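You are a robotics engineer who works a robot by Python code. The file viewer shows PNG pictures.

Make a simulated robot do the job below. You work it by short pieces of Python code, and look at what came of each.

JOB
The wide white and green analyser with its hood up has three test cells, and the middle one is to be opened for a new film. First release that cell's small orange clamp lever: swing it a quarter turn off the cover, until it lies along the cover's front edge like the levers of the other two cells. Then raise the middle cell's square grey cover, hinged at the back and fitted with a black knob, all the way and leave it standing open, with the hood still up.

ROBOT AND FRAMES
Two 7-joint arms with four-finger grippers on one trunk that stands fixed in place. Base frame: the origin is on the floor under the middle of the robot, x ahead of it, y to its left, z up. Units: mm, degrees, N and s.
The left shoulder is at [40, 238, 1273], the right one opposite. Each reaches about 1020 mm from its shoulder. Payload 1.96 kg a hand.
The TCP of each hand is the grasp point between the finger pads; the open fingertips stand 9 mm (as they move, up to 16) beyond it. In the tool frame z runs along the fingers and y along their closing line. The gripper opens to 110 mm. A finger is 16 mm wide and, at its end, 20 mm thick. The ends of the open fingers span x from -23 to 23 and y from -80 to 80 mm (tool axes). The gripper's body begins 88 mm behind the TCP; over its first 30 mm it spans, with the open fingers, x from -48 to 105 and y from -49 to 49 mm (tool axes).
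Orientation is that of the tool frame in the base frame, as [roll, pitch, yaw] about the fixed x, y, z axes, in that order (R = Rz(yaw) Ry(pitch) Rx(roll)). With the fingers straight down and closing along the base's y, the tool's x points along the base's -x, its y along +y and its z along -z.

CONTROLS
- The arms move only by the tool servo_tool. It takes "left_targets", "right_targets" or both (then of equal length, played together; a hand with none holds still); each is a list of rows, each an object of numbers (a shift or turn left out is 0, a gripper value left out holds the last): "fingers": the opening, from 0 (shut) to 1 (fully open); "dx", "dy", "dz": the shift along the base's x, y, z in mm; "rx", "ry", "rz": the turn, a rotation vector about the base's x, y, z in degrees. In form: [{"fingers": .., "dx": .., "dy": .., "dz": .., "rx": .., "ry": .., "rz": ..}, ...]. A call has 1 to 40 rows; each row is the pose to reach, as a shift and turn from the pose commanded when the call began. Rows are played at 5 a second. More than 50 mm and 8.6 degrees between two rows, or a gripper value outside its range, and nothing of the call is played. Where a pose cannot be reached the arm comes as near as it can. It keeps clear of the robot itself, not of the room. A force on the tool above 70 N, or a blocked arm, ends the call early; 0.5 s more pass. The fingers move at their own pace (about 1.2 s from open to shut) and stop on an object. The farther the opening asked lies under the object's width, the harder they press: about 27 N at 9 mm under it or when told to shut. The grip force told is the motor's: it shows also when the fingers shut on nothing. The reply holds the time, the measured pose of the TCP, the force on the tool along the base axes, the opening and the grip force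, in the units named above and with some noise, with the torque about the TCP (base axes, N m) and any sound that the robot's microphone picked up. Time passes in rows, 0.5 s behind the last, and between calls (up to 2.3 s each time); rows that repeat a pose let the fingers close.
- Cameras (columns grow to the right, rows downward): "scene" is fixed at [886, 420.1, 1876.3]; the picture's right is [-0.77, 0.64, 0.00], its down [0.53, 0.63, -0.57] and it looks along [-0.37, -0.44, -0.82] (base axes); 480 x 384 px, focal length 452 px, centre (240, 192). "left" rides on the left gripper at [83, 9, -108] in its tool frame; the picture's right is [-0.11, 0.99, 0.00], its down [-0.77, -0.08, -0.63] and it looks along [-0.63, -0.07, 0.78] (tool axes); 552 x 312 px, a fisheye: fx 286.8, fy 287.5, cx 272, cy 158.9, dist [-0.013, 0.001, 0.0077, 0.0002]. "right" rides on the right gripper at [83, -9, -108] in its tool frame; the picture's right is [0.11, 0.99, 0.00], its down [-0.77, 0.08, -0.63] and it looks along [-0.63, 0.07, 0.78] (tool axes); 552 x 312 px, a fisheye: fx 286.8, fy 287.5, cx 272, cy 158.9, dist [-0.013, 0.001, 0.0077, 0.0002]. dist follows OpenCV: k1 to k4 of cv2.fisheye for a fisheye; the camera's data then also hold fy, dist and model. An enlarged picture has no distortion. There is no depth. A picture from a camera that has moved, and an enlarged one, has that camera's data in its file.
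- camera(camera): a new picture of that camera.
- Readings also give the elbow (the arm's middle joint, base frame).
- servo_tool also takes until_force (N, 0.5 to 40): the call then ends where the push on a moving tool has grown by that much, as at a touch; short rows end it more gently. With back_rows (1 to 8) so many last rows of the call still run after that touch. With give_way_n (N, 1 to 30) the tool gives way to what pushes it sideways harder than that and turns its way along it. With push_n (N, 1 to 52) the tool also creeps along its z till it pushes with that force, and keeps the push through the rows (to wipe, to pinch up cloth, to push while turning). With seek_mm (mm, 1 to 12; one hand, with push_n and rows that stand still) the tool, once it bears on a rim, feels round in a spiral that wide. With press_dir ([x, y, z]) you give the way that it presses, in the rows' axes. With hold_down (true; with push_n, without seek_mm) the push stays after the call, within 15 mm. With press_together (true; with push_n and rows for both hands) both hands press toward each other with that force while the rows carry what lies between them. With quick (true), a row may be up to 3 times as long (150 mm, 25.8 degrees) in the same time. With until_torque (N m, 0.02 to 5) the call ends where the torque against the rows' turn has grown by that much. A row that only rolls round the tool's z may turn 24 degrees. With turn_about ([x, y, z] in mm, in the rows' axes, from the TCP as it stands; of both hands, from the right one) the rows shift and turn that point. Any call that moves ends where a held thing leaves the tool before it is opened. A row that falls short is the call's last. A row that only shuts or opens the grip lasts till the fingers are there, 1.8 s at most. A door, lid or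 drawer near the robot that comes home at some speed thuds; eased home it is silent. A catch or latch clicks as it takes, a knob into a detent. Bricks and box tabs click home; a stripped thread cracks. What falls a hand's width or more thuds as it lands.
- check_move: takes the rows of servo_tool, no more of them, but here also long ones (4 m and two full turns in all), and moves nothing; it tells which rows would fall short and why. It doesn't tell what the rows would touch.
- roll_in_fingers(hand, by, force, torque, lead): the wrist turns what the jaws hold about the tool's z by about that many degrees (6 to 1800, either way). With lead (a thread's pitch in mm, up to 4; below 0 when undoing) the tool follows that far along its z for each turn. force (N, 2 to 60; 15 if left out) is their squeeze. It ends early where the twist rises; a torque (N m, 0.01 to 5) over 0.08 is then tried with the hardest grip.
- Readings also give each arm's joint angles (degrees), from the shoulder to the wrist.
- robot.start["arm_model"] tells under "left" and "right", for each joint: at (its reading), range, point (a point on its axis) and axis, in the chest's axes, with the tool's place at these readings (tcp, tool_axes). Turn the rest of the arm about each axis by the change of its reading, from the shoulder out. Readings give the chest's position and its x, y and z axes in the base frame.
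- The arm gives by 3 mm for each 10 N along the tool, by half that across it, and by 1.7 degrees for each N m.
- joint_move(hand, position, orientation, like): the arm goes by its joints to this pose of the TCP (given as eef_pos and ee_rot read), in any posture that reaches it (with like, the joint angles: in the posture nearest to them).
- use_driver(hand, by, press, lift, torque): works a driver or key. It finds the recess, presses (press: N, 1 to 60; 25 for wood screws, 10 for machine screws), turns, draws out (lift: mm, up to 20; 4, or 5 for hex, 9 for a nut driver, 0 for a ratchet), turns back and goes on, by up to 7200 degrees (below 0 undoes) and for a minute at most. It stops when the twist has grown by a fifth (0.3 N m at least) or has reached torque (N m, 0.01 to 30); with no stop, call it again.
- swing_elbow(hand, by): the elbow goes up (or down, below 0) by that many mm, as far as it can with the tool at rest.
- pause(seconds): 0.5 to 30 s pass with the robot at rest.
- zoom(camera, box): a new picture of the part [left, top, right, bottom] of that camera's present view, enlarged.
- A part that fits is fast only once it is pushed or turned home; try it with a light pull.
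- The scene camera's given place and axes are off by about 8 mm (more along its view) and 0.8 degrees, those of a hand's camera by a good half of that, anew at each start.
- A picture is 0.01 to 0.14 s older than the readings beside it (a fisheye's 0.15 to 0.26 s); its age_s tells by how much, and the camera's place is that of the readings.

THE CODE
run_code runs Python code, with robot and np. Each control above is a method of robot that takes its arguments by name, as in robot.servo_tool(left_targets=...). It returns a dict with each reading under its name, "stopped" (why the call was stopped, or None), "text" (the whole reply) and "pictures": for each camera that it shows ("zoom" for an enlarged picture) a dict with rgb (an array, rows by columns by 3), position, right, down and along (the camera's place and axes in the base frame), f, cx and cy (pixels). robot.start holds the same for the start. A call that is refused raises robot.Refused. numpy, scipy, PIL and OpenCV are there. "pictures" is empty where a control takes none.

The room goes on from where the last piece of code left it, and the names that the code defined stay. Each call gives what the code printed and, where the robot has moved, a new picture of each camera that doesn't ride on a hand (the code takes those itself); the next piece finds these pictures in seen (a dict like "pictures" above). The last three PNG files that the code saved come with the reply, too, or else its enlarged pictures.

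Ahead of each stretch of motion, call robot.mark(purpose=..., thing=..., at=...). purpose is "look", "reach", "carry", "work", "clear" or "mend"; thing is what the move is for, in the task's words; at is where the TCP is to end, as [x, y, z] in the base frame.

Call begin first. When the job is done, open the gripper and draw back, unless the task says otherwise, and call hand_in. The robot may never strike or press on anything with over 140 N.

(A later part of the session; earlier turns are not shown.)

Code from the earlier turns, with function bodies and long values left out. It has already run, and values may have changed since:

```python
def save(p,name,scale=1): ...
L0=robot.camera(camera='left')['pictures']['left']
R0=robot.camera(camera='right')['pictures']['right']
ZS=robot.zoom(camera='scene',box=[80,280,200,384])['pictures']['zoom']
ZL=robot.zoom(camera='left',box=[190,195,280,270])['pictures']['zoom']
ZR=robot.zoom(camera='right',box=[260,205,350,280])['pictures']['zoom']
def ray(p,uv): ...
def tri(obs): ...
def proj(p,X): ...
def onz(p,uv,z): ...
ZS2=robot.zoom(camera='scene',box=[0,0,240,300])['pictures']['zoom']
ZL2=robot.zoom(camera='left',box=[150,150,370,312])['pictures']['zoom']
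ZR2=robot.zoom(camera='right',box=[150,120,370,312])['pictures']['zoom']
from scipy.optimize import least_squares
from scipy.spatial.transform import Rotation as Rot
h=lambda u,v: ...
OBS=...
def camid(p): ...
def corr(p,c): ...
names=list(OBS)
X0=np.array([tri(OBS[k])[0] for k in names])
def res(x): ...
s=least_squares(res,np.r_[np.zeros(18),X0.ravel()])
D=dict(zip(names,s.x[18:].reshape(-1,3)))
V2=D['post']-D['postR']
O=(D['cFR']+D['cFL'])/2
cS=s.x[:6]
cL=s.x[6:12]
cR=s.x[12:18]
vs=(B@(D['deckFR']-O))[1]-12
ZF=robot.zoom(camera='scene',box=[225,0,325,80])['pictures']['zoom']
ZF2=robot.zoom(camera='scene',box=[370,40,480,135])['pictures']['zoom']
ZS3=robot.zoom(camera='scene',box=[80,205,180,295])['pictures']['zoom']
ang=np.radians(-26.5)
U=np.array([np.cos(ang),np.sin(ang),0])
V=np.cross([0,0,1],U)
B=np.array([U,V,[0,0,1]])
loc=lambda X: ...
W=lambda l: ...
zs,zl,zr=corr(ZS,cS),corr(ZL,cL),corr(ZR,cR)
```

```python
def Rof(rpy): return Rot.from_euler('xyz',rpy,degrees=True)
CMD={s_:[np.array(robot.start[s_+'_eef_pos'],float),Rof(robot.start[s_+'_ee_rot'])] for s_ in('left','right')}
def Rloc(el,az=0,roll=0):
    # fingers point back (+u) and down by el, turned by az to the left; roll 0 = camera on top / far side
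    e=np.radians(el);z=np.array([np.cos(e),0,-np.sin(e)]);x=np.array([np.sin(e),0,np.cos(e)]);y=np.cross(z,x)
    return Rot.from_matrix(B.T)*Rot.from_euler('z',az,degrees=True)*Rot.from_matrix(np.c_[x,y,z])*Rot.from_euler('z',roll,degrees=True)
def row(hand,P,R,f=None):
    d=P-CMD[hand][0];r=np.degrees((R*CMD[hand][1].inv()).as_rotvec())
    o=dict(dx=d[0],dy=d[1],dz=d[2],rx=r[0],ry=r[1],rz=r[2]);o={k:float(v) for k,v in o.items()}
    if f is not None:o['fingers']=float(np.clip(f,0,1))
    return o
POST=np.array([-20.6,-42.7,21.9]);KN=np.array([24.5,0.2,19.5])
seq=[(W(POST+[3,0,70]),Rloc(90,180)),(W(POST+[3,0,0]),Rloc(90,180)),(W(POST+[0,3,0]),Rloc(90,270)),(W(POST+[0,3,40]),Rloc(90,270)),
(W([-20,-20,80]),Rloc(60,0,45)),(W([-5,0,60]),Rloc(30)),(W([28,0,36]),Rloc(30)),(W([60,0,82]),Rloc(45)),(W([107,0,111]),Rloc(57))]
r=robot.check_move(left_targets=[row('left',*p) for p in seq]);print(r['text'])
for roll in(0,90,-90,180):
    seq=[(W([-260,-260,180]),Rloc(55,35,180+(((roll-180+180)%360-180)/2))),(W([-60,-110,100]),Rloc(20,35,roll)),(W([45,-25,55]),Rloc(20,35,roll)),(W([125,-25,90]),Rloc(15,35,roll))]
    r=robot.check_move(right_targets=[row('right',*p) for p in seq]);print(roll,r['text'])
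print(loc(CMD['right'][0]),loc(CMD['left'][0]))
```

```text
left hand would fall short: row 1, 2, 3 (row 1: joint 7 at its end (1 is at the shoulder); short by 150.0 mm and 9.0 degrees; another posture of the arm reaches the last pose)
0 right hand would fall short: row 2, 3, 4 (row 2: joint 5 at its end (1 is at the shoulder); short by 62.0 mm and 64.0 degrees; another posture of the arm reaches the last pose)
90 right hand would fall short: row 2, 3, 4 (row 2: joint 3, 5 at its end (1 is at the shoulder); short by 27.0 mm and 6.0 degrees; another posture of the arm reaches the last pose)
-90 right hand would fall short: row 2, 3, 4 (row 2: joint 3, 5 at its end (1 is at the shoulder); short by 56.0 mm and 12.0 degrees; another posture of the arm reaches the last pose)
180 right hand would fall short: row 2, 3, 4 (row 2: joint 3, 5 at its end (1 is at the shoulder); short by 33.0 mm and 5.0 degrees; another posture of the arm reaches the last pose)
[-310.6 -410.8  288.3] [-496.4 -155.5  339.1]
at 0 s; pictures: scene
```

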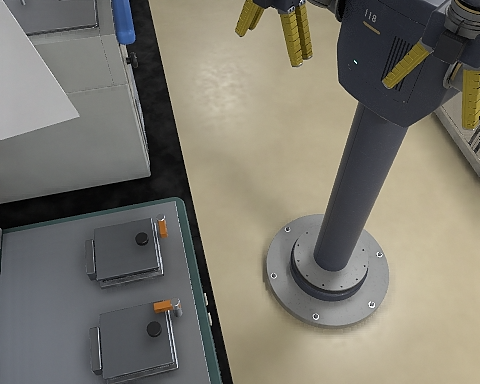

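```python
AM=robot.start['arm_model'];CH=np.array([0,0,1273.])
def rodr(a,t):
    K=np.array([[0,-a[2],a[1]],[a[2],0,-a[0]],[-a[1],a[0],0]]);return np.eye(3)+np.sin(t)*K+(1-np.cos(t))*K@K
MD={h_:dict(at=np.array(m['at']),ax=np.array(m['axis'])/np.linalg.norm(m['axis'],axis=1)[:,None],pt=np.array(m['point']),tcp=np.array(m['tcp']),T=np.array(m['tool_axes']).T,rg=np.array(m['range'])) for h_,m in AM.items()}
def fk(hand,q,full=False):
    m=MD[hand];R=np.eye(3);t=np.zeros(3);P=[];A=[]
    for i in range(7):
        P.append(R@m['pt'][i]+t+CH);A.append(R@m['ax'][i])
        Ri=rodr(m['ax'][i],np.radians(q[i]-m['at'][i]));t=t+R@(m['pt'][i]-Ri@m['pt'][i]);R=R@Ri
    p=R@m['tcp']+t+CH
    return (p,R@m['T'],np.array(P),np.array(A)) if full else (p,R@m['T'])
def ik(hand,P,R,q0,it=60,center=0.0):
    m=MD[hand];q=np.array(q0,float);Rm=R.as_matrix();lo,hi=m['rg'][:,0]+2,m['rg'][:,1]-2
    for _ in range(it):
        p,T,Ps,As=fk(hand,q,True)
        e=np.r_[P-p,200*Rot.from_matrix(Rm@T.T).as_rotvec()]
        if np.linalg.norm(e)<0.2:break
        J=np.r_[np.cross(As,p-Ps).T,200*As.T]
        n=np.linalg.norm(e);e2=e*min(1,60/n);free=np.ones(7,bool)
        for __ in range(3):
            Jf=J*free;dq=np.degrees(Jf.T@np.linalg.solve(Jf@Jf.T+100*np.eye(6),e2))
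            bad=((q<=lo)&(dq<0))|((q>=hi)&(dq>0))
            if not bad.any():break
            free&=~bad
        q=np.clip(q+dq,lo,hi)
    return q,np.linalg.norm(e)
Q={s_:np.array(robot.start[s_+'_joint angles']) for s_ in('left','right')}
def track(hand,seq,q=None,verbose=True):
    q=Q[hand].copy() if q is None else q.copy();p,T=fk(hand,q);R=Rot.from_matrix(T);out=[]
    for P1,R1,*_ in seq:
        rv=(R1*R.inv()).as_rotvec();n=int(max(np.linalg.norm(P1-p)/20,np.degrees(np.linalg.norm(rv))/4))+1;em=0
        for k in range(1,n+1):
            q,e=ik(hand,p+(P1-p)*k/n,Rot.from_rotvec(rv*k/n)*R,q,20);em=max(em,e)
        p,R=P1,R1;out.append((q,em))
        if verbose:print(np.round(q),round(em,1),round(e,1),'elbow',np.round(fk(hand,q,True)[2][3]))
    return out
for hand in('left','right'):
    A=MD[hand]['ax'];print(hand,[round(np.degrees(np.arccos(A[i]@A[i+1]))) for i in range(6)])
for az in(180,270,360):
    print('az',az);track('left',[(W([-250,-100,220]),Rloc(90,(az+214)/2)),(W(POST+[0,0,70]),Rloc(90,az)),(W(POST),Rloc(90,az)),(W(POST),Rloc(90,az+90))])
rng=np.random.default_rng(0)
def sols(hand,P,R,n=40):
    m=MD[hand];out=[]
    for _ in range(n):
        q,e=ik(hand,P,R,rng.uniform(m['rg'][:,0],m['rg'][:,1]),100)
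        if e<0.5:out.append(q)
    return sorted(out,key=lambda q:(q[5]>0,fk(hand,q,True)[2][3][2]))
for hand,P,R in(('left',W([28,0,36]),Rloc(30)),('right',W([45,-25,55]),Rloc(20,35,0))):
    print(hand)
    for q in sols(hand,P,R):print(np.round(q),np.round(fk(hand,q,True)[2][3]))
```

```text
left [90, 90, 90, 90, 60, 60]
right [90, 90, 90, 90, 60, 60]
az 180
[ 109.   34.  -86.  102. -115.  125. -162.] 0.0 0.0 elbow [ 405.  457. 1399.]
[ 109.   25. -107.   64. -110.   90. -170.] 183.0 183.0 elbow [ 435.  394. 1401.]
[ 105.   22. -111.   63. -108.   84. -170.] 178.0 164.0 elbow [ 451.  376. 1369.]
[ 100.    7. -120.   47.  -89.   92. -110.] 142.7 0.1 elbow [ 478.  264. 1336.]
az 270
[ 106.   34.  -82.  102. -119.  129. -119.] 0.0 0.0 elbow [ 410.  456. 1386.]
[  95.    9.  -88.   45. -128.  117. -119.] 0.0 0.0 elbow [ 481.  276. 1311.]
[  89.   10.  -87.   47. -129.  112. -116.] 0.0 0.0 elbow [ 482.  281. 1266.]
[  85.    9.  -76.   47. -143.  119.  -30.] 0.1 0.1 elbow [ 481.  277. 1243.]
az 360
[ 104.   33.  -78.  102. -124.  134.  -77.] 0.0 0.0 elbow [ 416.  454. 1370.]
[  91.    9.  -76.   45. -143.  125.  -34.] 0.0 0.0 elbow [ 482.  272. 1287.]
[  85.    9.  -75.   47. -145.  120.  -31.] 0.2 0.0 elbow [ 481.  276. 1240.]
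[  80.    7.  -62.   47. -162.  128.   52.] 0.1 0.1 elbow [ 479.  266. 1214.]
left
[  45.    1.   -7.   85.   48.  -84. -170.] [376. 245. 983.]
[ 47. -17.  19.  85.  37. -93. 170.] [ 373.  119. 1005.]
[ 48. -20.  23.  85.  34. -93. 167.] [ 373.  102. 1013.]
[ 48. -20.  24.  85.  34. -93. 166.] [ 373.   96. 1017.]
[ 49. -21.  25.  85.  33. -93. 165.] [ 373.   93. 1019.]
[  51.   18.  -32.   85.   54.  -71. -154.] [ 389.  356. 1026.]
[  53.   20.  -37.   85.   55.  -68. -151.] [ 392.  372. 1038.]
[  97.   30. -118.   85.   37.  -27.  -93.] [ 438.  431. 1307.]
[ 47. -16.  18.  84. 162.  92. -64.] [ 372.  123. 1002.]
[ 47. -17.  19.  84. 161.  93. -65.] [ 373.  120. 1004.]
[ 49. -21.  25.  84. 157.  93. -71.] [ 373.   93. 1018.]
[  53.   20.  -38.   84. -162.   67.   -8.] [ 392.  374. 1040.]
[  54.   22.  -40.   84. -161.   66.   -5.] [ 394.  382. 1047.]
[  54.   22.  -40.   85. -161.   66.   -5.] [ 394.  383. 1048.]
[  54.   22.  -40.   85. -161.   66.   -5.] [ 394.  383. 1048.]
[  75.   33.  -80.   84. -149.   45.   30.] [ 418.  449. 1177.]
[  99.   28. -122.   84. -159.   25.   80.] [ 440.  424. 1321.]
[ 100.   28. -124.   84. -161.   25.   83.] [ 441.  422. 1325.]
right
[  47.  -14.  -27.   74.    1.  -67. -135.] [ 372. -117. 1004.]
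[ 67.   4. -69.  74.  22. -73. -94.] [ 453. -238. 1110.]
[  89.    5. -107.   74.   35.  -68.  -64.] [ 483. -243. 1254.]
[  94.    3. -116.   74.   38.  -65.  -57.] [ 483. -230. 1288.]
[  98.    1. -123.   74.   39.  -63.  -51.] [ 481. -215. 1314.]
[  99.   -1. -126.   74.   40.  -61.  -49.] [ 480. -207. 1325.]
[ 108.   -9. -145.   74.   43.  -53.  -33.] [ 461. -148. 1380.]
[ 108.   -9. -145.   74.   43.  -53.  -33.] [ 461. -148. 1380.]
[ 108.   -9. -145.   75.   42.  -53.  -33.] [ 461. -148. 1380.]
[ 45. -19. -18.  74. 142.  65.   1.] [ 354.  -83. 1001.]
[ 44. -21. -16.  74. 141.  64.  -1.] [ 349.  -71. 1001.]
[ 50.  -9. -35.  74. 147.  70.  15.] [ 390. -149. 1015.]
[ 66.   4. -68.  75. 160.  73.  44.] [ 450. -236. 1103.]
[ 68.   4. -71.  74. 162.  73.  47.] [ 454. -240. 1114.]
[ 68.   4. -71.  74. 162.  73.  47.] [ 455. -241. 1116.]
at 0 s; pictures: none, as the robot has not moved
```

```python
HG=np.array([130.,0,-4])
def cov(p,th,H=None):
    H=HG if H is None else H
    return H+Rot.from_euler('y',th,degrees=True).apply(np.array(p,float)-H)
def tcp_for(ptloc,R,off): return W(ptloc)-R.apply(off)
KOFF=np.array([-15,0,6.])
seqL=[(W(POST+[3,0,70]),Rloc(90,270)),(W(POST+[3,0,0]),Rloc(90,270))]
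print('lever with x along lever needs az 180 or 360')
for el in (90,80,70):
  for az in (180,360):
    print(el,az)
    R0_=Rloc(el,0,-az);R1_=Rloc(el,0,-az-90)
    track('left',[(W([-250,-100,220]),Rloc(90,(az+214)/2)),(W(POST+[0,0,70]),R0_),(W(POST),R0_),(W(POST),R1_)])
print('right')
for el in(25,35,45):
  for az in(35,45,55,65):
    for roll in(90,0):
        R=Rloc(el,az,roll)
        o=track('right',[(W([-60,-130,120]),R),(W([45,-25,55]),R),(W([125,-25,90]),R)],verbose=False)
        print(el,az,roll,[(np.round(q).astype(int).tolist(),round(e)) for q,e in o])
```

```text
lever with x along lever needs az 180 or 360
90 180
[ 109.   34.  -86.  102. -115.  125. -162.] 0.0 0.0 elbow [ 405.  457. 1399.]
[ 109.   25. -107.   64. -110.   90. -170.] 183.0 183.0 elbow [ 435.  394. 1401.]
[ 105.   22. -111.   63. -108.   84. -170.] 178.0 164.0 elbow [ 451.  376. 1369.]
[ 100.    7. -120.   47.  -89.   92. -110.] 142.7 0.1 elbow [ 478.  264. 1336.]
90 360
[ 104.   33.  -78.  102. -124.  134.  -77.] 0.0 0.0 elbow [ 416.  454. 1370.]
[  91.    9.  -76.   45. -143.  125.  -34.] 0.0 0.0 elbow [ 482.  272. 1287.]
[  85.    9.  -75.   47. -145.  120.  -31.] 0.2 0.0 elbow [ 481.  276. 1240.]
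[  80.    7.  -62.   47. -162.  128.   52.] 0.1 0.1 elbow [ 479.  266. 1214.]
80 180
[ 109.   34.  -86.  102. -115.  125. -162.] 0.0 0.0 elbow [ 405.  457. 1399.]
[ 108.   24. -108.   69. -108.   82. -170.] 116.2 116.2 elbow [ 441.  389. 1391.]
[ 103.   22. -111.   68. -107.   76. -170.] 110.1 93.4 elbow [ 455.  372. 1355.]
[ 103.   13. -121.   62.  -88.   75.  -95.] 78.0 0.1 elbow [ 469.  313. 1357.]
80 360
[ 104.   33.  -78.  102. -124.  134.  -77.] 0.0 0.0 elbow [ 416.  454. 1370.]
[  86.   15.  -68.   61. -147.  119.  -24.] 0.0 0.0 elbow [ 476.  321. 1254.]
[  80.   15.  -67.   62. -149.  113.  -21.] 0.0 0.0 elbow [ 471.  323. 1207.]
[  75.   13.  -57.   62. -162.  121.   62.] 0.1 0.1 elbow [ 468.  309. 1180.]
70 180
[ 109.   34.  -86.  102. -115.  125. -162.] 0.0 0.0 elbow [ 405.  457. 1399.]
[ 116.   17. -130.   75.  -81.   56. -170.] 22.8 22.8 elbow [ 438.  343. 1440.]
[ 106.   18. -124.   74.  -90.   57. -170.] 8.3 2.2 elbow [ 458.  347. 1376.]
[ 106.   17. -124.   73.  -89.   58.  -82.] 0.1 0.1 elbow [ 458.  345. 1376.]
70 360
[ 104.   33.  -78.  102. -124.  134.  -77.] 0.0 0.0 elbow [ 416.  454. 1370.]
[  81.   19.  -62.   72. -151.  112.  -16.] 0.0 0.0 elbow [ 465.  355. 1218.]
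[  74.   19.  -61.   73. -153.  107.  -14.] 0.0 0.0 elbow [ 456.  355. 1172.]
[  71.   17.  -53.   73. -162.  113.   69.] 0.1 0.1 elbow [ 453.  341. 1148.]
right
25 35 90 [([128, -6, -145, 108, -162, 62, -144], 5), ([109, -9, -145, 73, -156, 47, -155], 4), ([107, -7, -145, 59, -143, 34, -166], 0)]
25 35 0 [([128, -6, -145, 108, -162, 62, 126], 73), ([109, -9, -145, 73, -156, 47, 115], 4), ([107, -7, -145, 59, -143, 34, 104], 0)]
25 45 90 [([137, -3, -145, 109, -162, 42, -134], 62), ([106, -1, -135, 74, -162, 41, -164], 97), ([104, -1, -137, 60, -151, 26, -170], 2)]
25 45 0 [([128, 8, -143, 110, -162, 52, 114], 93), ([106, -1, -135, 74, -162, 41, 106], 70), ([104, 0, -135, 60, -150, 27, 97], 2)]
25 55 90 [([119, 13, -131, 107, -162, 45, -170], 25), ([103, 4, -131, 73, -162, 29, -170], 24), ([103, 3, -134, 58, -154, 13, -170], 6)]
25 55 0 [([106, 28, -115, 110, -162, 55, 76], 87), ([87, 12, -100, 75, -162, 41, 62], 66), ([91, 9, -105, 58, -139, 26, 51], 0)]
25 65 90 [([119, 17, -131, 104, -162, 30, -170], 28), ([102, 7, -129, 70, -162, 14, -170], 27), ([101, 5, -133, 54, -157, -2, -166], 8)]
25 65 0 [([81, 28, -82, 108, -162, 58, 42], 1), ([78, 14, -84, 72, -147, 35, 31], 0), ([85, 11, -89, 54, -112, 26, 6], 0)]
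35 35 90 [([121, 5, -131, 105, -151, 63, -170], 0), ([111, -10, -145, 69, -133, 37, -170], 2), ([108, -6, -145, 60, -134, 29, -170], 24)]
35 35 0 [([105, 14, -109, 105, -162, 84, 74], 0), ([93, 3, -106, 69, -155, 64, 64], 0), ([93, 1, -102, 52, -143, 54, 50], 0)]
35 45 90 [([121, 8, -132, 106, -154, 53, -170], 0), ([111, -6, -144, 71, -137, 28, -170], 0), ([108, -4, -145, 60, -137, 18, -170], 21)]
35 45 0 [([99, 20, -101, 106, -162, 77, 63], 0), ([89, 7, -99, 71, -153, 57, 53], 0), ([90, 5, -96, 53, -137, 48, 37], 0)]
35 55 90 [([121, 12, -134, 106, -157, 41, -170], 0), ([110, -3, -143, 71, -141, 17, -170], 0), ([107, -1, -145, 58, -139, 7, -170], 20)]
35 55 0 [([84, 23, -82, 106, -162, 78, 39], 0), ([79, 10, -79, 71, -152, 57, 27], 0), ([82, 6, -76, 52, -136, 50, 10], 0)]
35 65 90 [([121, 14, -135, 104, -159, 28, -170], 0), ([109, -1, -143, 68, -146, 5, -167], 0), ([105, -1, -145, 49, -162, -14, -143], 11)]
35 65 0 [([66, 20, -56, 104, -162, 85, 7], 0), ([67, 6, -53, 68, -153, 64, -7], 0), ([74, 2, -50, 47, -140, 59, -22], 0)]
45 35 90 [([130, -3, -142, 100, -124, 41, -170], 0), ([112, -9, -145, 71, -127, 33, -170], 30), ([109, -5, -145, 62, -130, 27, -170], 53)]
45 35 0 [([92, 15, -87, 100, -162, 99, 48], 0), ([84, 2, -83, 62, -158, 78, 37], 0), ([86, -3, -78, 40, -148, 69, 22], 0)]
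45 45 90 [([130, 0, -144, 101, -128, 32, -170], 0), ([112, -6, -145, 72, -132, 24, -170], 30), ([109, -3, -145, 62, -134, 17, -170], 53)]
45 45 0 [([85, 18, -78, 101, -162, 96, 34], 0), ([79, 4, -75, 64, -157, 75, 23], 0), ([83, -1, -69, 42, -147, 67, 8], 0)]
45 55 90 [([130, 2, -145, 101, -133, 22, -170], 1), ([111, -3, -145, 72, -137, 15, -170], 30), ([108, -1, -145, 61, -138, 7, -170], 52)]
45 55 0 [([76, 18, -66, 101, -162, 96, 17], 0), ([74, 4, -62, 63, -156, 75, 4], 0), ([80, -1, -57, 40, -146, 68, -11], 0)]
45 65 90 [([128, 6, -145, 100, -140, 14, -170], 5), ([110, -1, -145, 70, -141, 4, -170], 31), ([101, -2, -145, 37, -162, -33, -132], 39)]
45 65 0 [([69, 16, -54, 99, -161, 99, -2], 0), ([70, 2, -50, 61, -156, 78, -16], 0), ([79, -4, -44, 35, -146, 71, -32], 0)]
at 0 s; pictures: none, as the robot has not moved
```

```python
def knobpose(th,el,back=0,H=None):
    R=Rloc(el);return tcp_for(cov(KN,th,H),R,KOFF+[0,0,back]),R
seq=[(W(POST+[3,0,80]),Rloc(90,0)),(W(POST+[3,0,0]),Rloc(90,0)),(W(POST+[0,3,0]),Rloc(90,92)),(W(POST+[0,3,40]),Rloc(90,90)),
(W([-15,-20,75]),Rloc(60,0,-45)),knobpose(0,30,45),knobpose(0,30),knobpose(30,45),knobpose(63,57),knobpose(63,57,50),(W([-80,60,260]),Rloc(57))]
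print(robot.check_move(left_targets=[row('left',*p) for p in seq])['text']);track('left',seq)
for el,az,roll in((35,45,90),(35,40,60),(30,40,60),(30,45,45),(35,45,0),(30,45,0),(35,35,0)):
    R=Rloc(el,az,roll)
    seq=[(W([-60,-130,120]),R),(W([45,-25,55]),R),(W([135,-25,90]),R),(W([-60,-180,200]),R)]
    print(el,az,roll,robot.check_move(right_targets=[row('right',*p) for p in seq])['text'])
```

```text
left hand would fall short: row 3, 4, 5, 6 (row 3: joint 7 at its end (1 is at the shoulder); short by 2.0 mm and 116.0 degrees; another posture of the arm reaches the last pose)
[  92.    8.  -77.   44. -143.  126.  -35.] 0.0 0.0 elbow [ 482.  266. 1295.]
[  85.    8.  -75.   46. -144.  119.  -31.] 0.2 0.2 elbow [ 481.  272. 1242.]
[  80.    7.  -62.   47. -162.  128.   54.] 0.1 0.1 elbow [ 479.  266. 1214.]
[  84.    7.  -63.   46. -161.  131.   50.] 0.1 0.1 elbow [ 482.  267. 1242.]
[  72.   22.  -53.   79. -157.  104.   30.] 0.0 0.0 elbow [ 447.  377. 1165.]
[  59.   31.  -51.   94. -158.   65.    7.] 0.0 0.0 elbow [ 386.  445. 1086.]
[  59.   26.  -51.   85. -156.   60.    5.] 0.0 0.0 elbow [ 400.  412. 1081.]
[  74.   21.  -58.   71. -147.   76.   -6.] 0.0 0.0 elbow [ 452.  371. 1174.]
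[  87.    5.  -62.   34. -138.   83.  -25.] 0.1 0.0 elbow [ 484.  251. 1267.]
[  89.   11.  -63.   46. -139.   89.  -21.] 0.0 0.0 elbow [ 480.  293. 1277.]
[  93.   34.  -63.   79. -136.  106.  -17.] 0.0 0.0 elbow [ 421.  463. 1311.]
35 45 90 right hand would fall short: row 3, 4 (row 3: joint 3, 7 at its end (1 is at the shoulder); short by 70.0 mm and 0.0 degrees; another posture of the arm reaches the last pose)
35 40 60 right hand would fall short: row 1, 2, 3, 4 (row 1: joint 3, 7 at its end (1 is at the shoulder); short by 10.0 mm and 3.0 degrees; another posture of the arm reaches the last pose)
30 40 60 right hand would fall short: row 2, 3, 4 (row 2: joint 3, 5, 7 at its end (1 is at the shoulder); short by 124.0 mm and 1.0 degrees; another posture of the arm reaches the last pose)
30 45 45 right hand would fall short: row 1, 2, 3, 4 (row 1: joint 3, 7 at its end (1 is at the shoulder); short by 59.0 mm and 22.0 degrees; another posture of the arm reaches the last pose)
35 45 0 every row is in reach
30 45 0 right hand would fall short: row 1 (row 1: joint 5 at its end (1 is at the shoulder); short by 20.0 mm and 9.0 degrees; another posture of the arm reaches the last pose)
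35 35 0 every row is in reach
at 0 s; pictures: scene
```

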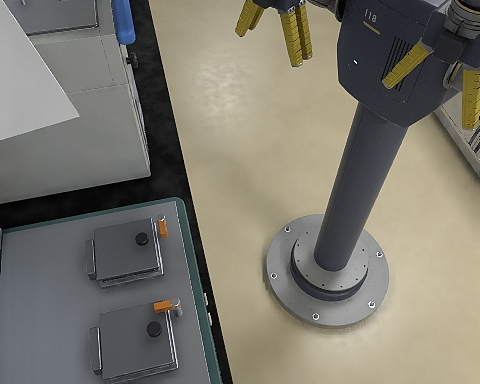

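```python
def rows(hand,seq):
    out=[];prev=np.zeros(3)
    for p in seq:
        o=row(hand,*p);r=np.array([o['rx'],o['ry'],o['rz']]);n=np.linalg.norm(r)
        if n>1e-6:
            r2=r*(n-360)/n
            if np.linalg.norm(r2-prev)<np.linalg.norm(r-prev): r=r2
        o['rx'],o['ry'],o['rz']=map(float,r);prev=r;out.append(o)
    return out
seq=[(W(POST+[3,0,80]),Rloc(90,0)),(W(POST+[3,0,0]),Rloc(90,0)),(W(POST+[0,3,0]),Rloc(90,95)),(W(POST+[0,3,40]),Rloc(90,90)),
(W([-15,-20,75]),Rloc(75,0,-67)),(W([-15,-20,75]),Rloc(60,0,-45)),(W([-15,-10,65]),Rloc(45,0,-22)),knobpose(0,30,45),knobpose(0,30),knobpose(30,45),knobpose(63,57),knobpose(63,57,50),(W([-80,60,260]),Rloc(57))]
print(robot.check_move(left_targets=rows('left',seq))['text'])
for el,az,roll in((35,45,90),(35,40,60),(30,40,60),(30,45,45),(35,45,45)):
    R=Rloc(el,az,roll)
    seq=[(W([-180,-270,220]),Rloc(65,az,(roll+180)/2)),(W([-60,-130,120]),R),(W([45,-25,55]),R),(W([135,-25,90]),R),(W([-60,-180,200]),R)]
    print(el,az,roll,robot.check_move(right_targets=rows('right',seq))['text'])
```

```text
every row is in reach
35 45 90 right hand would fall short: row 4, 5 (row 4: joint 3, 7 at its end (1 is at the shoulder); short by 70.0 mm and 0.0 degrees; another posture of the arm reaches the last pose)
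35 40 60 right hand would fall short: row 1, 2, 3, 4, 5 (row 1: joint 7 at its end (1 is at the shoulder); short by 24.0 mm and 9.0 degrees; another posture of the arm reaches the last pose)
30 40 60 right hand would fall short: row 1, 2, 3, 4, 5 (row 1: joint 7 at its end (1 is at the shoulder); short by 24.0 mm and 9.0 degrees; another posture of the arm reaches the last pose)
30 45 45 right hand would fall short: row 1, 2, 3, 4, 5 (row 1: joint 7 at its end (1 is at the shoulder); short by 68.0 mm and 29.0 degrees; another posture of the arm reaches the last pose)
35 45 45 right hand would fall short: row 1, 2, 3, 4, 5 (row 1: joint 7 at its end (1 is at the shoulder); short by 68.0 mm and 29.0 degrees; another posture of the arm reaches the last pose)
at 0 s; pictures: scene
```

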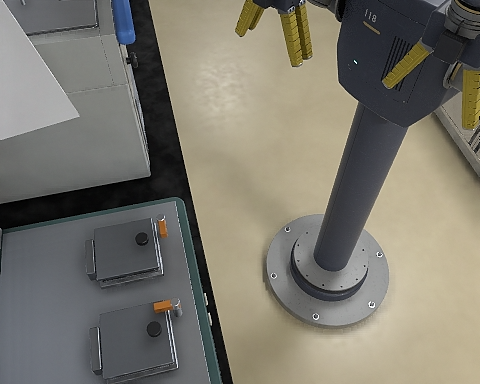

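```python
from scipy.interpolate import CubicSpline
FING={'left':1.0,'right':1.0}
def ease(n):
    t=np.arange(1,n+1)/n;return t*t*(3-2*t)
def bez(Ps,s):
    Ps=[np.array(p,float) for p in Ps]
    while len(Ps)>1:Ps=[a*(1-s)+b*s for a,b in zip(Ps,Ps[1:])]
    return Ps[0]
def path(hand,P,R,n,f=None,via=(),start=None):
    P0,R0=CMD[hand] if start is None else start[:2];rv=(R*R0.inv()).as_rotvec();f0=FING[hand]
    return [(bez([P0,*via,P],s),Rot.from_rotvec(rv*s)*R0,None if f is None else f0+(f-f0)*min(1,s*1.15)) for s in ease(n)]
def state(r,hand):
    return np.array(r[hand+'_eef_pos']),Rof(r[hand+'_ee_rot'])
def show(r,hands=('left',)):
    print('t',r['t'],'stopped',r['stopped'],[l for l in r['text'].splitlines() if 'sound' in l.lower() or 'heard' in l.lower()])
    for h_ in hands:
        P,R=state(r,h_)
        print(h_,'loc',loc(P),'err',B@(P-CMD[h_][0]),'rerr',B@np.degrees((R*CMD[h_][1].inv()).as_rotvec()),'F',B@np.array(r[h_+'_ft_force']),'T',np.round(B@np.array(r[h_+'_wrist_torque']),2).tolist(),'w',r[h_+'_width'],r[h_+'_finger_force'],'q',r[h_+'_joint angles'],'elb',r[h_+'_elbow'])
def go(left=None,right=None,**kw):
    global last
    a={}
    if left:a['left_targets']=rows('left',left)
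    if right:a['right_targets']=rows('right',right)
    r=robot.servo_tool(**a,**kw);last=r;hs=[]
    for h_,s_ in(('left',left),('right',right)):
        Q[h_]=np.array(r[h_+'_joint angles'])
        if s_:
            hs.append(h_)
            CMD[h_]=list(state(r,h_)) if r['stopped'] else [s_[-1][0],s_[-1][1]]
            for p in s_:
                if len(p)>2 and p[2] is not None:FING[h_]=p[2]
    show(r,hs);return r
P=W(POST+[3,0,60])
seq=path('left',P,Rloc(90,0),28,f=0.28,via=[W(POST+[-80,-15,200])])
print(robot.check_move(left_targets=rows('left',seq))['text'])
robot.mark(purpose='reach',thing="middle cell's orange clamp lever",at=W(POST+[3,0,0]).tolist())
r=go(left=seq);print(r['text'])
L1=robot.camera(camera='left')['pictures']['left'];save(L1,'l.png',2)
ZL1=robot.zoom(camera='left',box=[190,30,350,190])['pictures']['zoom'];save(ZL1,'zl.png',2);ST1=state(r,'left')
ZS1=robot.zoom(camera='scene',box=[110,250,240,354])['pictures']['zoom'];save(ZS1,'zs.png',2)
```

```text
every row is in reach
t 6.0 stopped None []
left loc [-18.6 -42.2  80.3] err [-1.   0.5 -1.6] rerr [ 0.1  0.2 -0.1] F [ 0.1 -0.  -0.5] T [-0.01, -0.03, 0.03] w 31.8 3.2 q [90.8, 8.3, -78.6, 44.7, -140.1, 122.4, -33.1] elb [482.3, 269.0, 1283.6]
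t: 6.0
left_eef_pos: [777.0, 98.5, 1104.2]
left_ee_rot: [-179.9, 0.2, -26.6]
left_ft_force: [0.1, -0.1, -0.5]
left_wrist_torque: [-0.02, -0.02, 0.03]
left_width: 31.8
left_finger_force: 3.2
left_joint angles: [90.8, 8.3, -78.6, 44.7, -140.1, 122.4, -33.1]
left_elbow: [482.3, 269.0, 1283.6]
right_eef_pos: [351.4, -101.3, 1312.1]
right_ee_rot: [-180.0, 0.0, -172.7]
right_ft_force: [-0.4, -0.6, 0.6]
right_wrist_torque: [0.03, -0.03, 0.01]
right_width: 110.1
right_finger_force: 0.0
right_joint angles: [113.3, 29.3, -68.5, 124.6, -100.5, 129.8, -130.3]
right_elbow: [406.7, -427.6, 1444.9]
left joints allow a turn about the tool's z of: [140.0, -210.0]
chest position: [0.6, 0.5, 1271.9]
chest axes: [[1.0, 0.0, 0.0], [0.0, 1.0, 0.0001], [0.0, -0.0001, 1.0]]
at 6 s; pictures: scene, l.png, zl.png, zs.png
```

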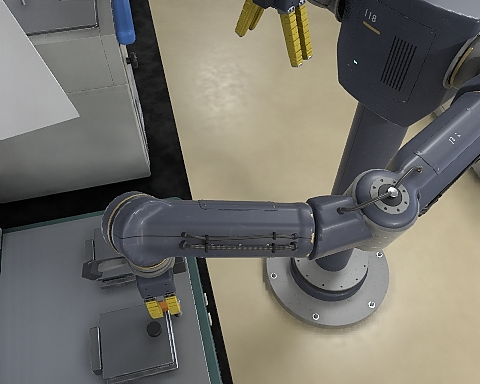

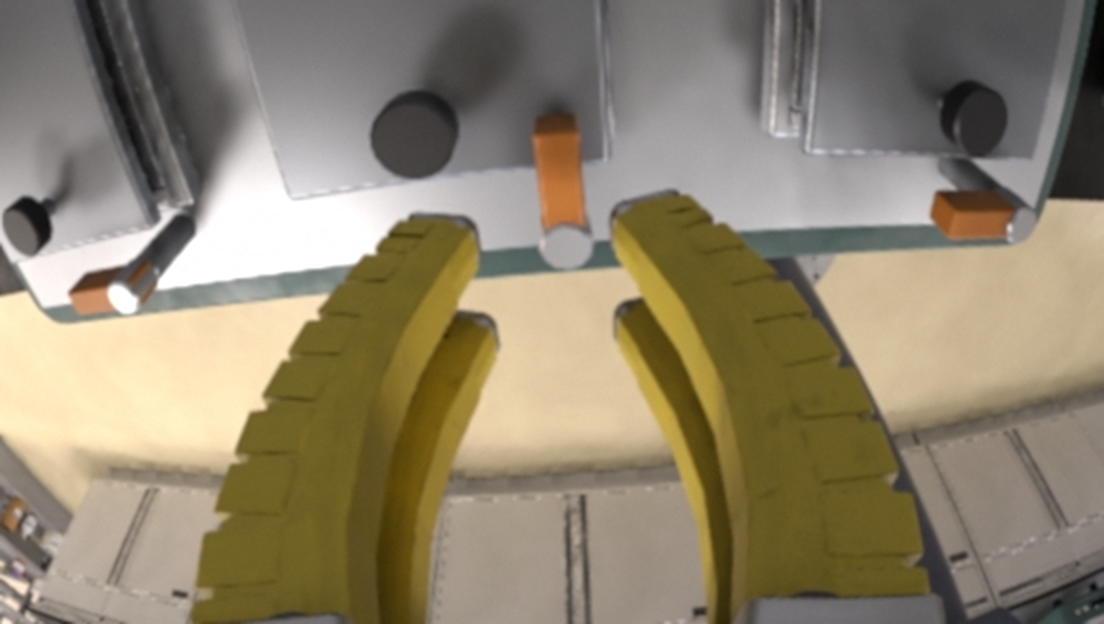

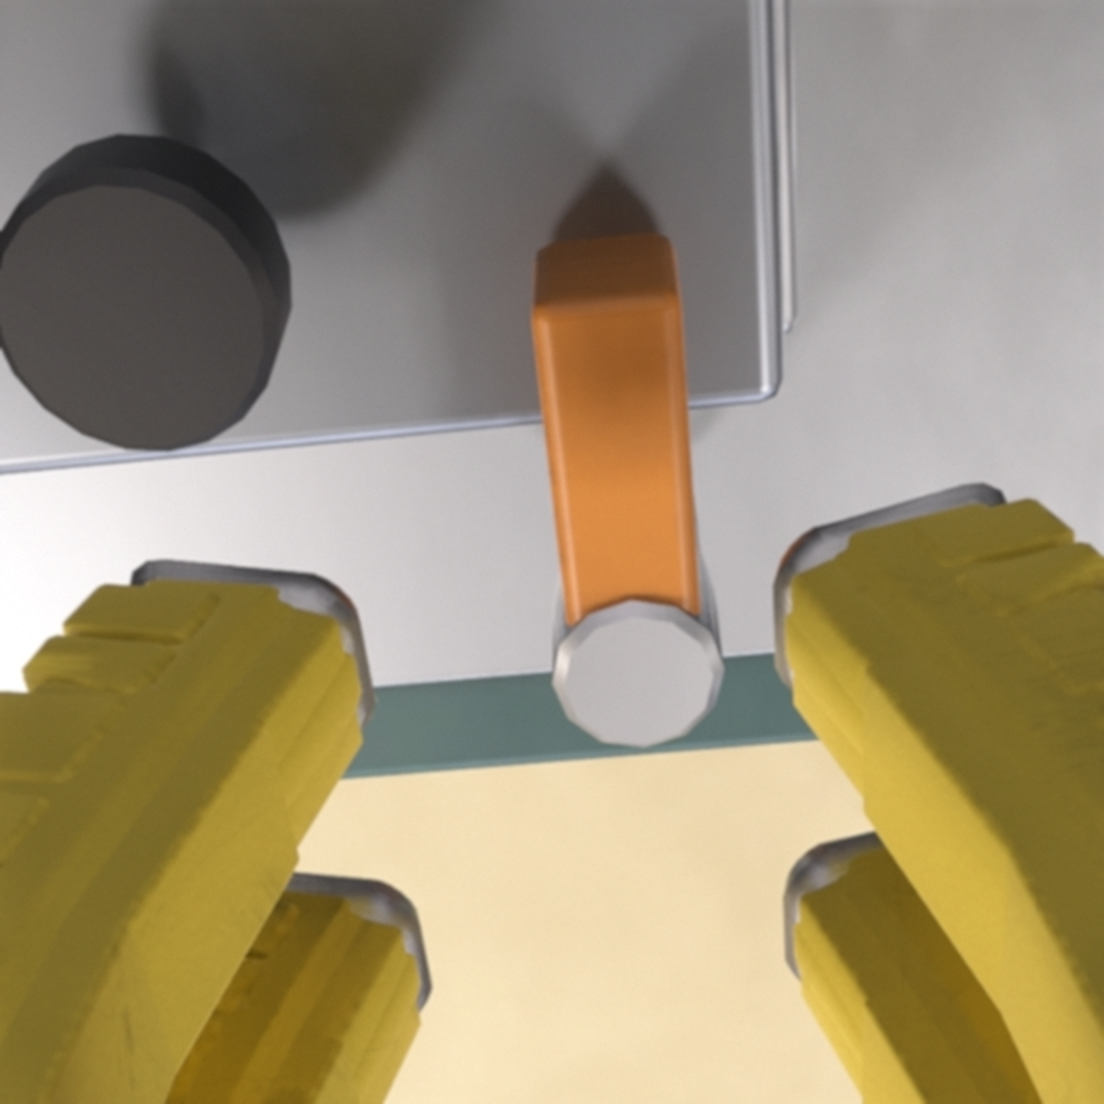

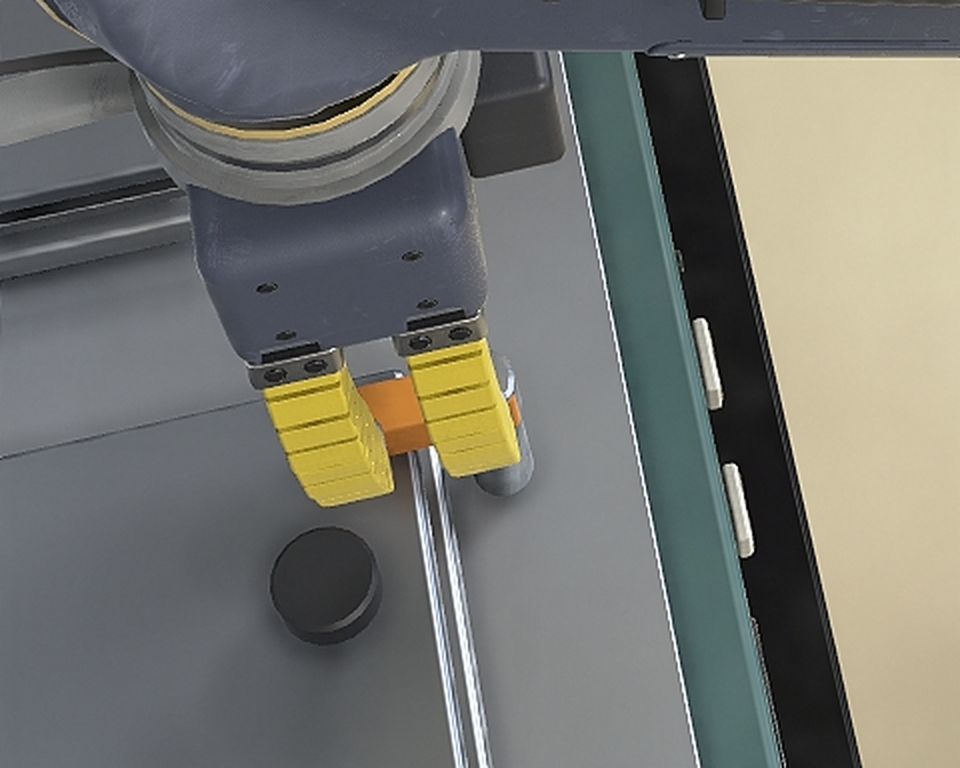

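```python
import cv2
def ray(p,uv):
    if p.get('model')=='fisheye':
        K=np.array([[p['f'],0,p['cx']],[0,p['fy'],p['cy']],[0,0,1.]])
        a,b=cv2.fisheye.undistortPoints(np.array([[uv]],float),K,np.array(p['dist'],float)).ravel()
    else: a,b=(uv[0]-p['cx'])/p['f'],(uv[1]-p['cy'])/p['f']
    d=p['along']+p['right']*a+p['down']*b
    return np.array(p['position'],float),d/np.linalg.norm(d)
ML={k:loc(D[k]) for k in names};ML['levR']=np.array([19.6,-48.9,20.6]);ML['levL']=np.array([19.7,-36,20.4])
ML['postL']=ML['post']+[0,193,0];ML['knobL']=ML['knob']+[0,193.4,0]
ob1=[('post',ZL1,h(638,675)),('knob',ZL1,h(132,317)),('cFR',ZL1,h(776,402)),('levR',ZL1,h(679,301)),('levL',ZL1,h(534,313)),('cFL',L1,h(290,199)),('postR',L1,h(1022,224)),('knobR',L1,h(984,121)),('postL',L1,h(122,294)),('knobL',L1,h(20,229))]
def pnp(ob,st):
    def f(x):
        r=[]
        for k,p,uv in ob:
            o,d=ray(p,uv);o=loc(o)+x[:3];d=Rot.from_rotvec(np.radians(x[3:])).apply(B@d)
            v=ML[k]-o;r+=list(np.cross(v/np.linalg.norm(v),d)*(600 if 'model' not in p else 300))
        return r
    s=least_squares(f,np.zeros(6));return s.x,s.cost
x,c=pnp(ob1,ST1);print('cam shift(loc), rot',np.round(x,2).tolist(),c)
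for k,p,uv in ob1: print(k,loc(onz(p,uv,W(ML[k])[2]))-ML[k])
def toolray(p,uv,st,rot=np.zeros(3)):
    o,d=ray(p,uv);d=B.T@Rot.from_rotvec(np.radians(rot)).apply(B@d);return st[1].inv().apply(o-st[0]),st[1].inv().apply(d)
for n,uv,xx in(('nearL_a',(322,577),23),('nearL_b',(373,712),7),('nearR_a',(812,528),23),('nearR_b',(779,676),7),('farL_a',(392,885),-7),('farL_b',(431,997),-23),('farR_a',(810,850),-7),('farR_b',(788,965),-23)):
    o,d=toolray(ZL1,h(*uv),ST1,x[3:]);print(n,o,o+d*(xx-o[0])/d[0],o+d*(12-o[2])/d[2])
```

```text
cam shift(loc), rot [17.17, 6.76, -3.04, -0.05, 0.15, 0.62] 11.878140844419619
post [-17.9  -5.4   0. ]
knob [-17.4  -5.    0. ]
cFR [-18.8  -5.8   0. ]
levR [-18.1  -6.4  -0. ]
levL [-18.   -5.6   0. ]
cFL [-16.5  -3.1   0. ]
postR [-18.7  -8.    0. ]
knobR [-17.7  -8.2   0. ]
postL [-14.2  -2.6   0. ]
knobL [-14.3  -2.7   0. ]
nearL_a [  83.1    9.5 -106.9] [ 23.  -13.8   5.6] [ 19.6 -15.1  12. ]
nearL_b [  83.1    9.5 -106.9] [  7.  -13.4  12.5] [  7.3 -13.3  12. ]
nearR_a [  83.1    9.5 -106.9] [23.  20.9  6.6] [20.1 21.5 12. ]
nearR_b [  83.1    9.5 -106.9] [ 7.  18.9 13. ] [ 7.6 18.8 12. ]
farL_a [  83.1    9.5 -106.9] [ -7.  -13.7   8. ] [-10.2 -14.5  12. ]
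farL_b [  83.1    9.5 -106.9] [-23.  -13.   11.7] [-23.3 -13.   12. ]
farR_a [  83.1    9.5 -106.9] [-7.  20.7  8.4] [-9.8 21.  12. ]
farR_b [  83.1    9.5 -106.9] [-23.   19.   12.6] [-22.5  19.   12. ]
at 6 s; pictures: none, as the robot has not moved
```

```python
ST0={s_:(np.array(robot.start[s_+'_eef_pos']),Rof(robot.start[s_+'_ee_rot'])) for s_ in('left','right')}
VIEW={}
def reg(p,cam,st,vid): VIEW[id(p)]=(cam,st,vid)
for p in(ZS,ZS2,ZS1,ZS3,ZF,ZF2):reg(p,'S',None,None)
for p in(ZL,ZL2,L0):reg(p,'L',ST0['left'],0)
for p in(ZR,ZR2,R0):reg(p,'R',ST0['right'],1)
for p in(ZL1,L1):reg(p,'L',ST1,2)
OBS['levR']=[(ZS,h(579,174)),(ZL,h(332,556)),(ZR,h(475,527))];OBS['levL']=[(ZS,h(586,222)),(ZL,h(388,572)),(ZR,h(520,550))]
OBS['postL']=[(ZL2,h(700,579))];OBS['knobL']=[(ZL2,h(721,636))]
for k,p,uv in ob1:OBS[k].append((p,uv))
FO=[('L',ZL1,h(373,712),h(779,676),7),('L',ZL1,h(431,997),h(788,965),-23)]
def cp(p,C,E):
    cam,st,vid=VIEW[id(p)];c=C[cam]
    if st is None:return corr(p,c)
    e=E[vid];return corr(p,np.r_[st[1].apply(c[:3])+e[:3]+np.cross(np.radians(e[3:]),p['position']-st[0]),st[1].apply(c[3:])+e[3:]])
def ba(nv,sig=(0.7,0.15)):
    global names
    names=list(OBS);X0=np.array([tri(OBS[k])[0] for k in names]);n0=18+6*nv
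    def un(x):return {'S':x[0:6],'L':x[6:12],'R':x[12:18]},x[18:n0].reshape(-1,6),dict(zip(names,x[n0:].reshape(-1,3)))
    def f(x):
        C,E,D=un(x);r=[];cache={}
        for k in names:
            for p,uv in OBS[k]:
                if id(p) not in cache:cache[id(p)]=cp(p,C,E)
                o,d=ray(cache[id(p)],uv);v=D[k]-o;n=np.linalg.norm(v)
                r+=list(np.cross(v,d)/np.hypot(0.4,0.7*n/p['f']))
        r+=list(C['S']/np.array([5,5,8,.5,.5,.5]))
        for c in 'LR': r+=list(C[c]/np.array([3,3,3,.3,.3,.3]))
        r+=list((E/np.repeat(sig,3)).ravel())
        for c,p,a,b,xx in FO:
            st=VIEW[id(p)][1];q=corr(p,np.r_[st[1].apply(C[c][:3]),st[1].apply(C[c][3:])]);m=0
            for uv in(a,b):
                o,d=toolray(q,uv,st);m=m+(o+d*(xx-o[0])/d[0])/2
            r+=[m[1]/0.4,(m[2]-12.5)/3]
        for g in(('cFR','cFL','cBR','cBL'),('post','postR','postL'),('knob','knobR','knobL'),('deckFR','deckBL')):
            zs=np.array([D[k][2] for k in g]);r+=list((zs-zs.mean())/0.3)
        return np.array(r)
    s=least_squares(f,np.r_[np.zeros(n0),X0.ravel()]);C,E,D=un(s.x)
    print('cost',s.cost,{k:np.round(v,2).tolist() for k,v in C.items()},np.round(E,2).tolist());return C,E,D
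C,E,D=ba(3)
for k in names:print(k,loc(D[k]))
C2,E2,D2=ba(3,(2,0.4))
for k in names[:3]:print(k,loc(D2[k]-E2[2][:3]))
```

```text
cost 22.358415794235928 {'S': [-3.7, -0.91, -19.15, 0.02, 0.54, -0.19], 'L': [1.95, -1.86, -2.84, -0.01, 0.3, -0.2], 'R': [2.36, 2.12, -3.64, -0.54, -0.18, 0.1]} [[-0.11, -0.04, -0.28, 0.01, 0.09, -0.03], [-0.14, 0.1, 0.2, 0.13, -0.03, -0.03], [0.32, -0.04, 0.23, 0.01, -0.0, 0.09]]
post [-31.9 -46.7  30. ]
knob [12.2 -4.6 33.5]
cFR [-12.3 -63.6   9.2]
cFL [-11.6  54.4   9. ]
cBR [110.3 -64.3   9. ]
cBL [110.2  53.2   9.2]
bFR [-14.5 -66.9 -18.5]
bFL [-15.7  57.8 -18.6]
postR [ -31.8 -236.2   29.8]
knobR [  12.3 -195.1   33.2]
deckFR [ -68.3 -313.6  -29.6]
deckBL [306.5 300.7 -29.6]
levR [  7.  -53.2  29.3]
levL [  7.2 -40.2  29. ]
postL [-30.1 143.7  29.8]
knobL [ 13.5 184.7  33.2]
cost 18.97899572310179 {'S': [-3.15, -0.48, -18.47, 0.03, 0.54, -0.17], 'L': [1.6, -1.78, -2.08, 0.0, 0.1, -0.14], 'R': [1.73, 1.51, -2.99, -0.29, -0.09, 0.03]} [[-0.51, -0.13, -0.95, -0.0, 0.2, 0.06], [-0.85, 0.57, 1.33, 0.46, -0.08, -0.1], [1.86, -0.36, 0.78, -0.03, 0.03, 0.25]]
post [-33.3 -46.8  29.1]
knob [10.9 -4.7 32.5]
cFR [-13.7 -63.7   8.2]
at 6 s; pictures: none, as the robot has not moved
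```

```python
def reframe(D):
    global O,B,POST,KN
    v=D['postL']-D['postR']+D['knobL']-D['knobR'];a=np.arctan2(v[1],v[0])-np.pi/2
    U=np.array([np.cos(a),np.sin(a),0]);B=np.array([U,np.cross([0,0,1],U),[0,0,1]]);O=(D['cFR']+D['cFL'])/2
    POST=loc(D['post']);KN=loc(D['knob'])-[0,0,5.5];print(np.degrees(a),O,POST,KN,loc(D['cBR']),loc(D['cBL']))
reframe(D)
P=W(POST+[4,0,2])
seq=path('left',P,Rloc(90,0),8,via=[W(POST+[4,0,35])])
robot.mark(purpose='reach',thing="middle cell's orange clamp lever",at=P.tolist())
r=go(left=seq)
L2=robot.camera(camera='left')['pictures']['left'];save(L2,'l.png',2)
ZL3=robot.zoom(camera='left',box=[150,10,330,190])['pictures']['zoom'];save(ZL3,'zl.png',2);ST2=state(r,'left')
ZS4=robot.zoom(camera='scene',box=[110,250,240,354])['pictures']['zoom'];save(ZS4,'zs.png',2)
```

```text
-26.713734502527497 [ 799.8  129.2 1032.9] [-19.8 -42.1  21. ] [24.2  0.1 18.9] [122.5 -59.3  -0.1] [122.   58.2   0.1]
t 7.9 stopped None []
left loc [-15.2 -42.7  22.7] err [ 0.6 -0.6 -0.3] rerr [0.1 0.2 0.1] F [ 0.3  0.3 -0.3] T [0.02, -0.02, -0.01] w 31.8 3.9 q [86.2, 10.5, -78.0, 50.4, -140.5, 118.9, -28.0] elb [482.4, 286.0, 1251.4]
at 8 s; pictures: scene, l.png, zl.png, zs.png
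```

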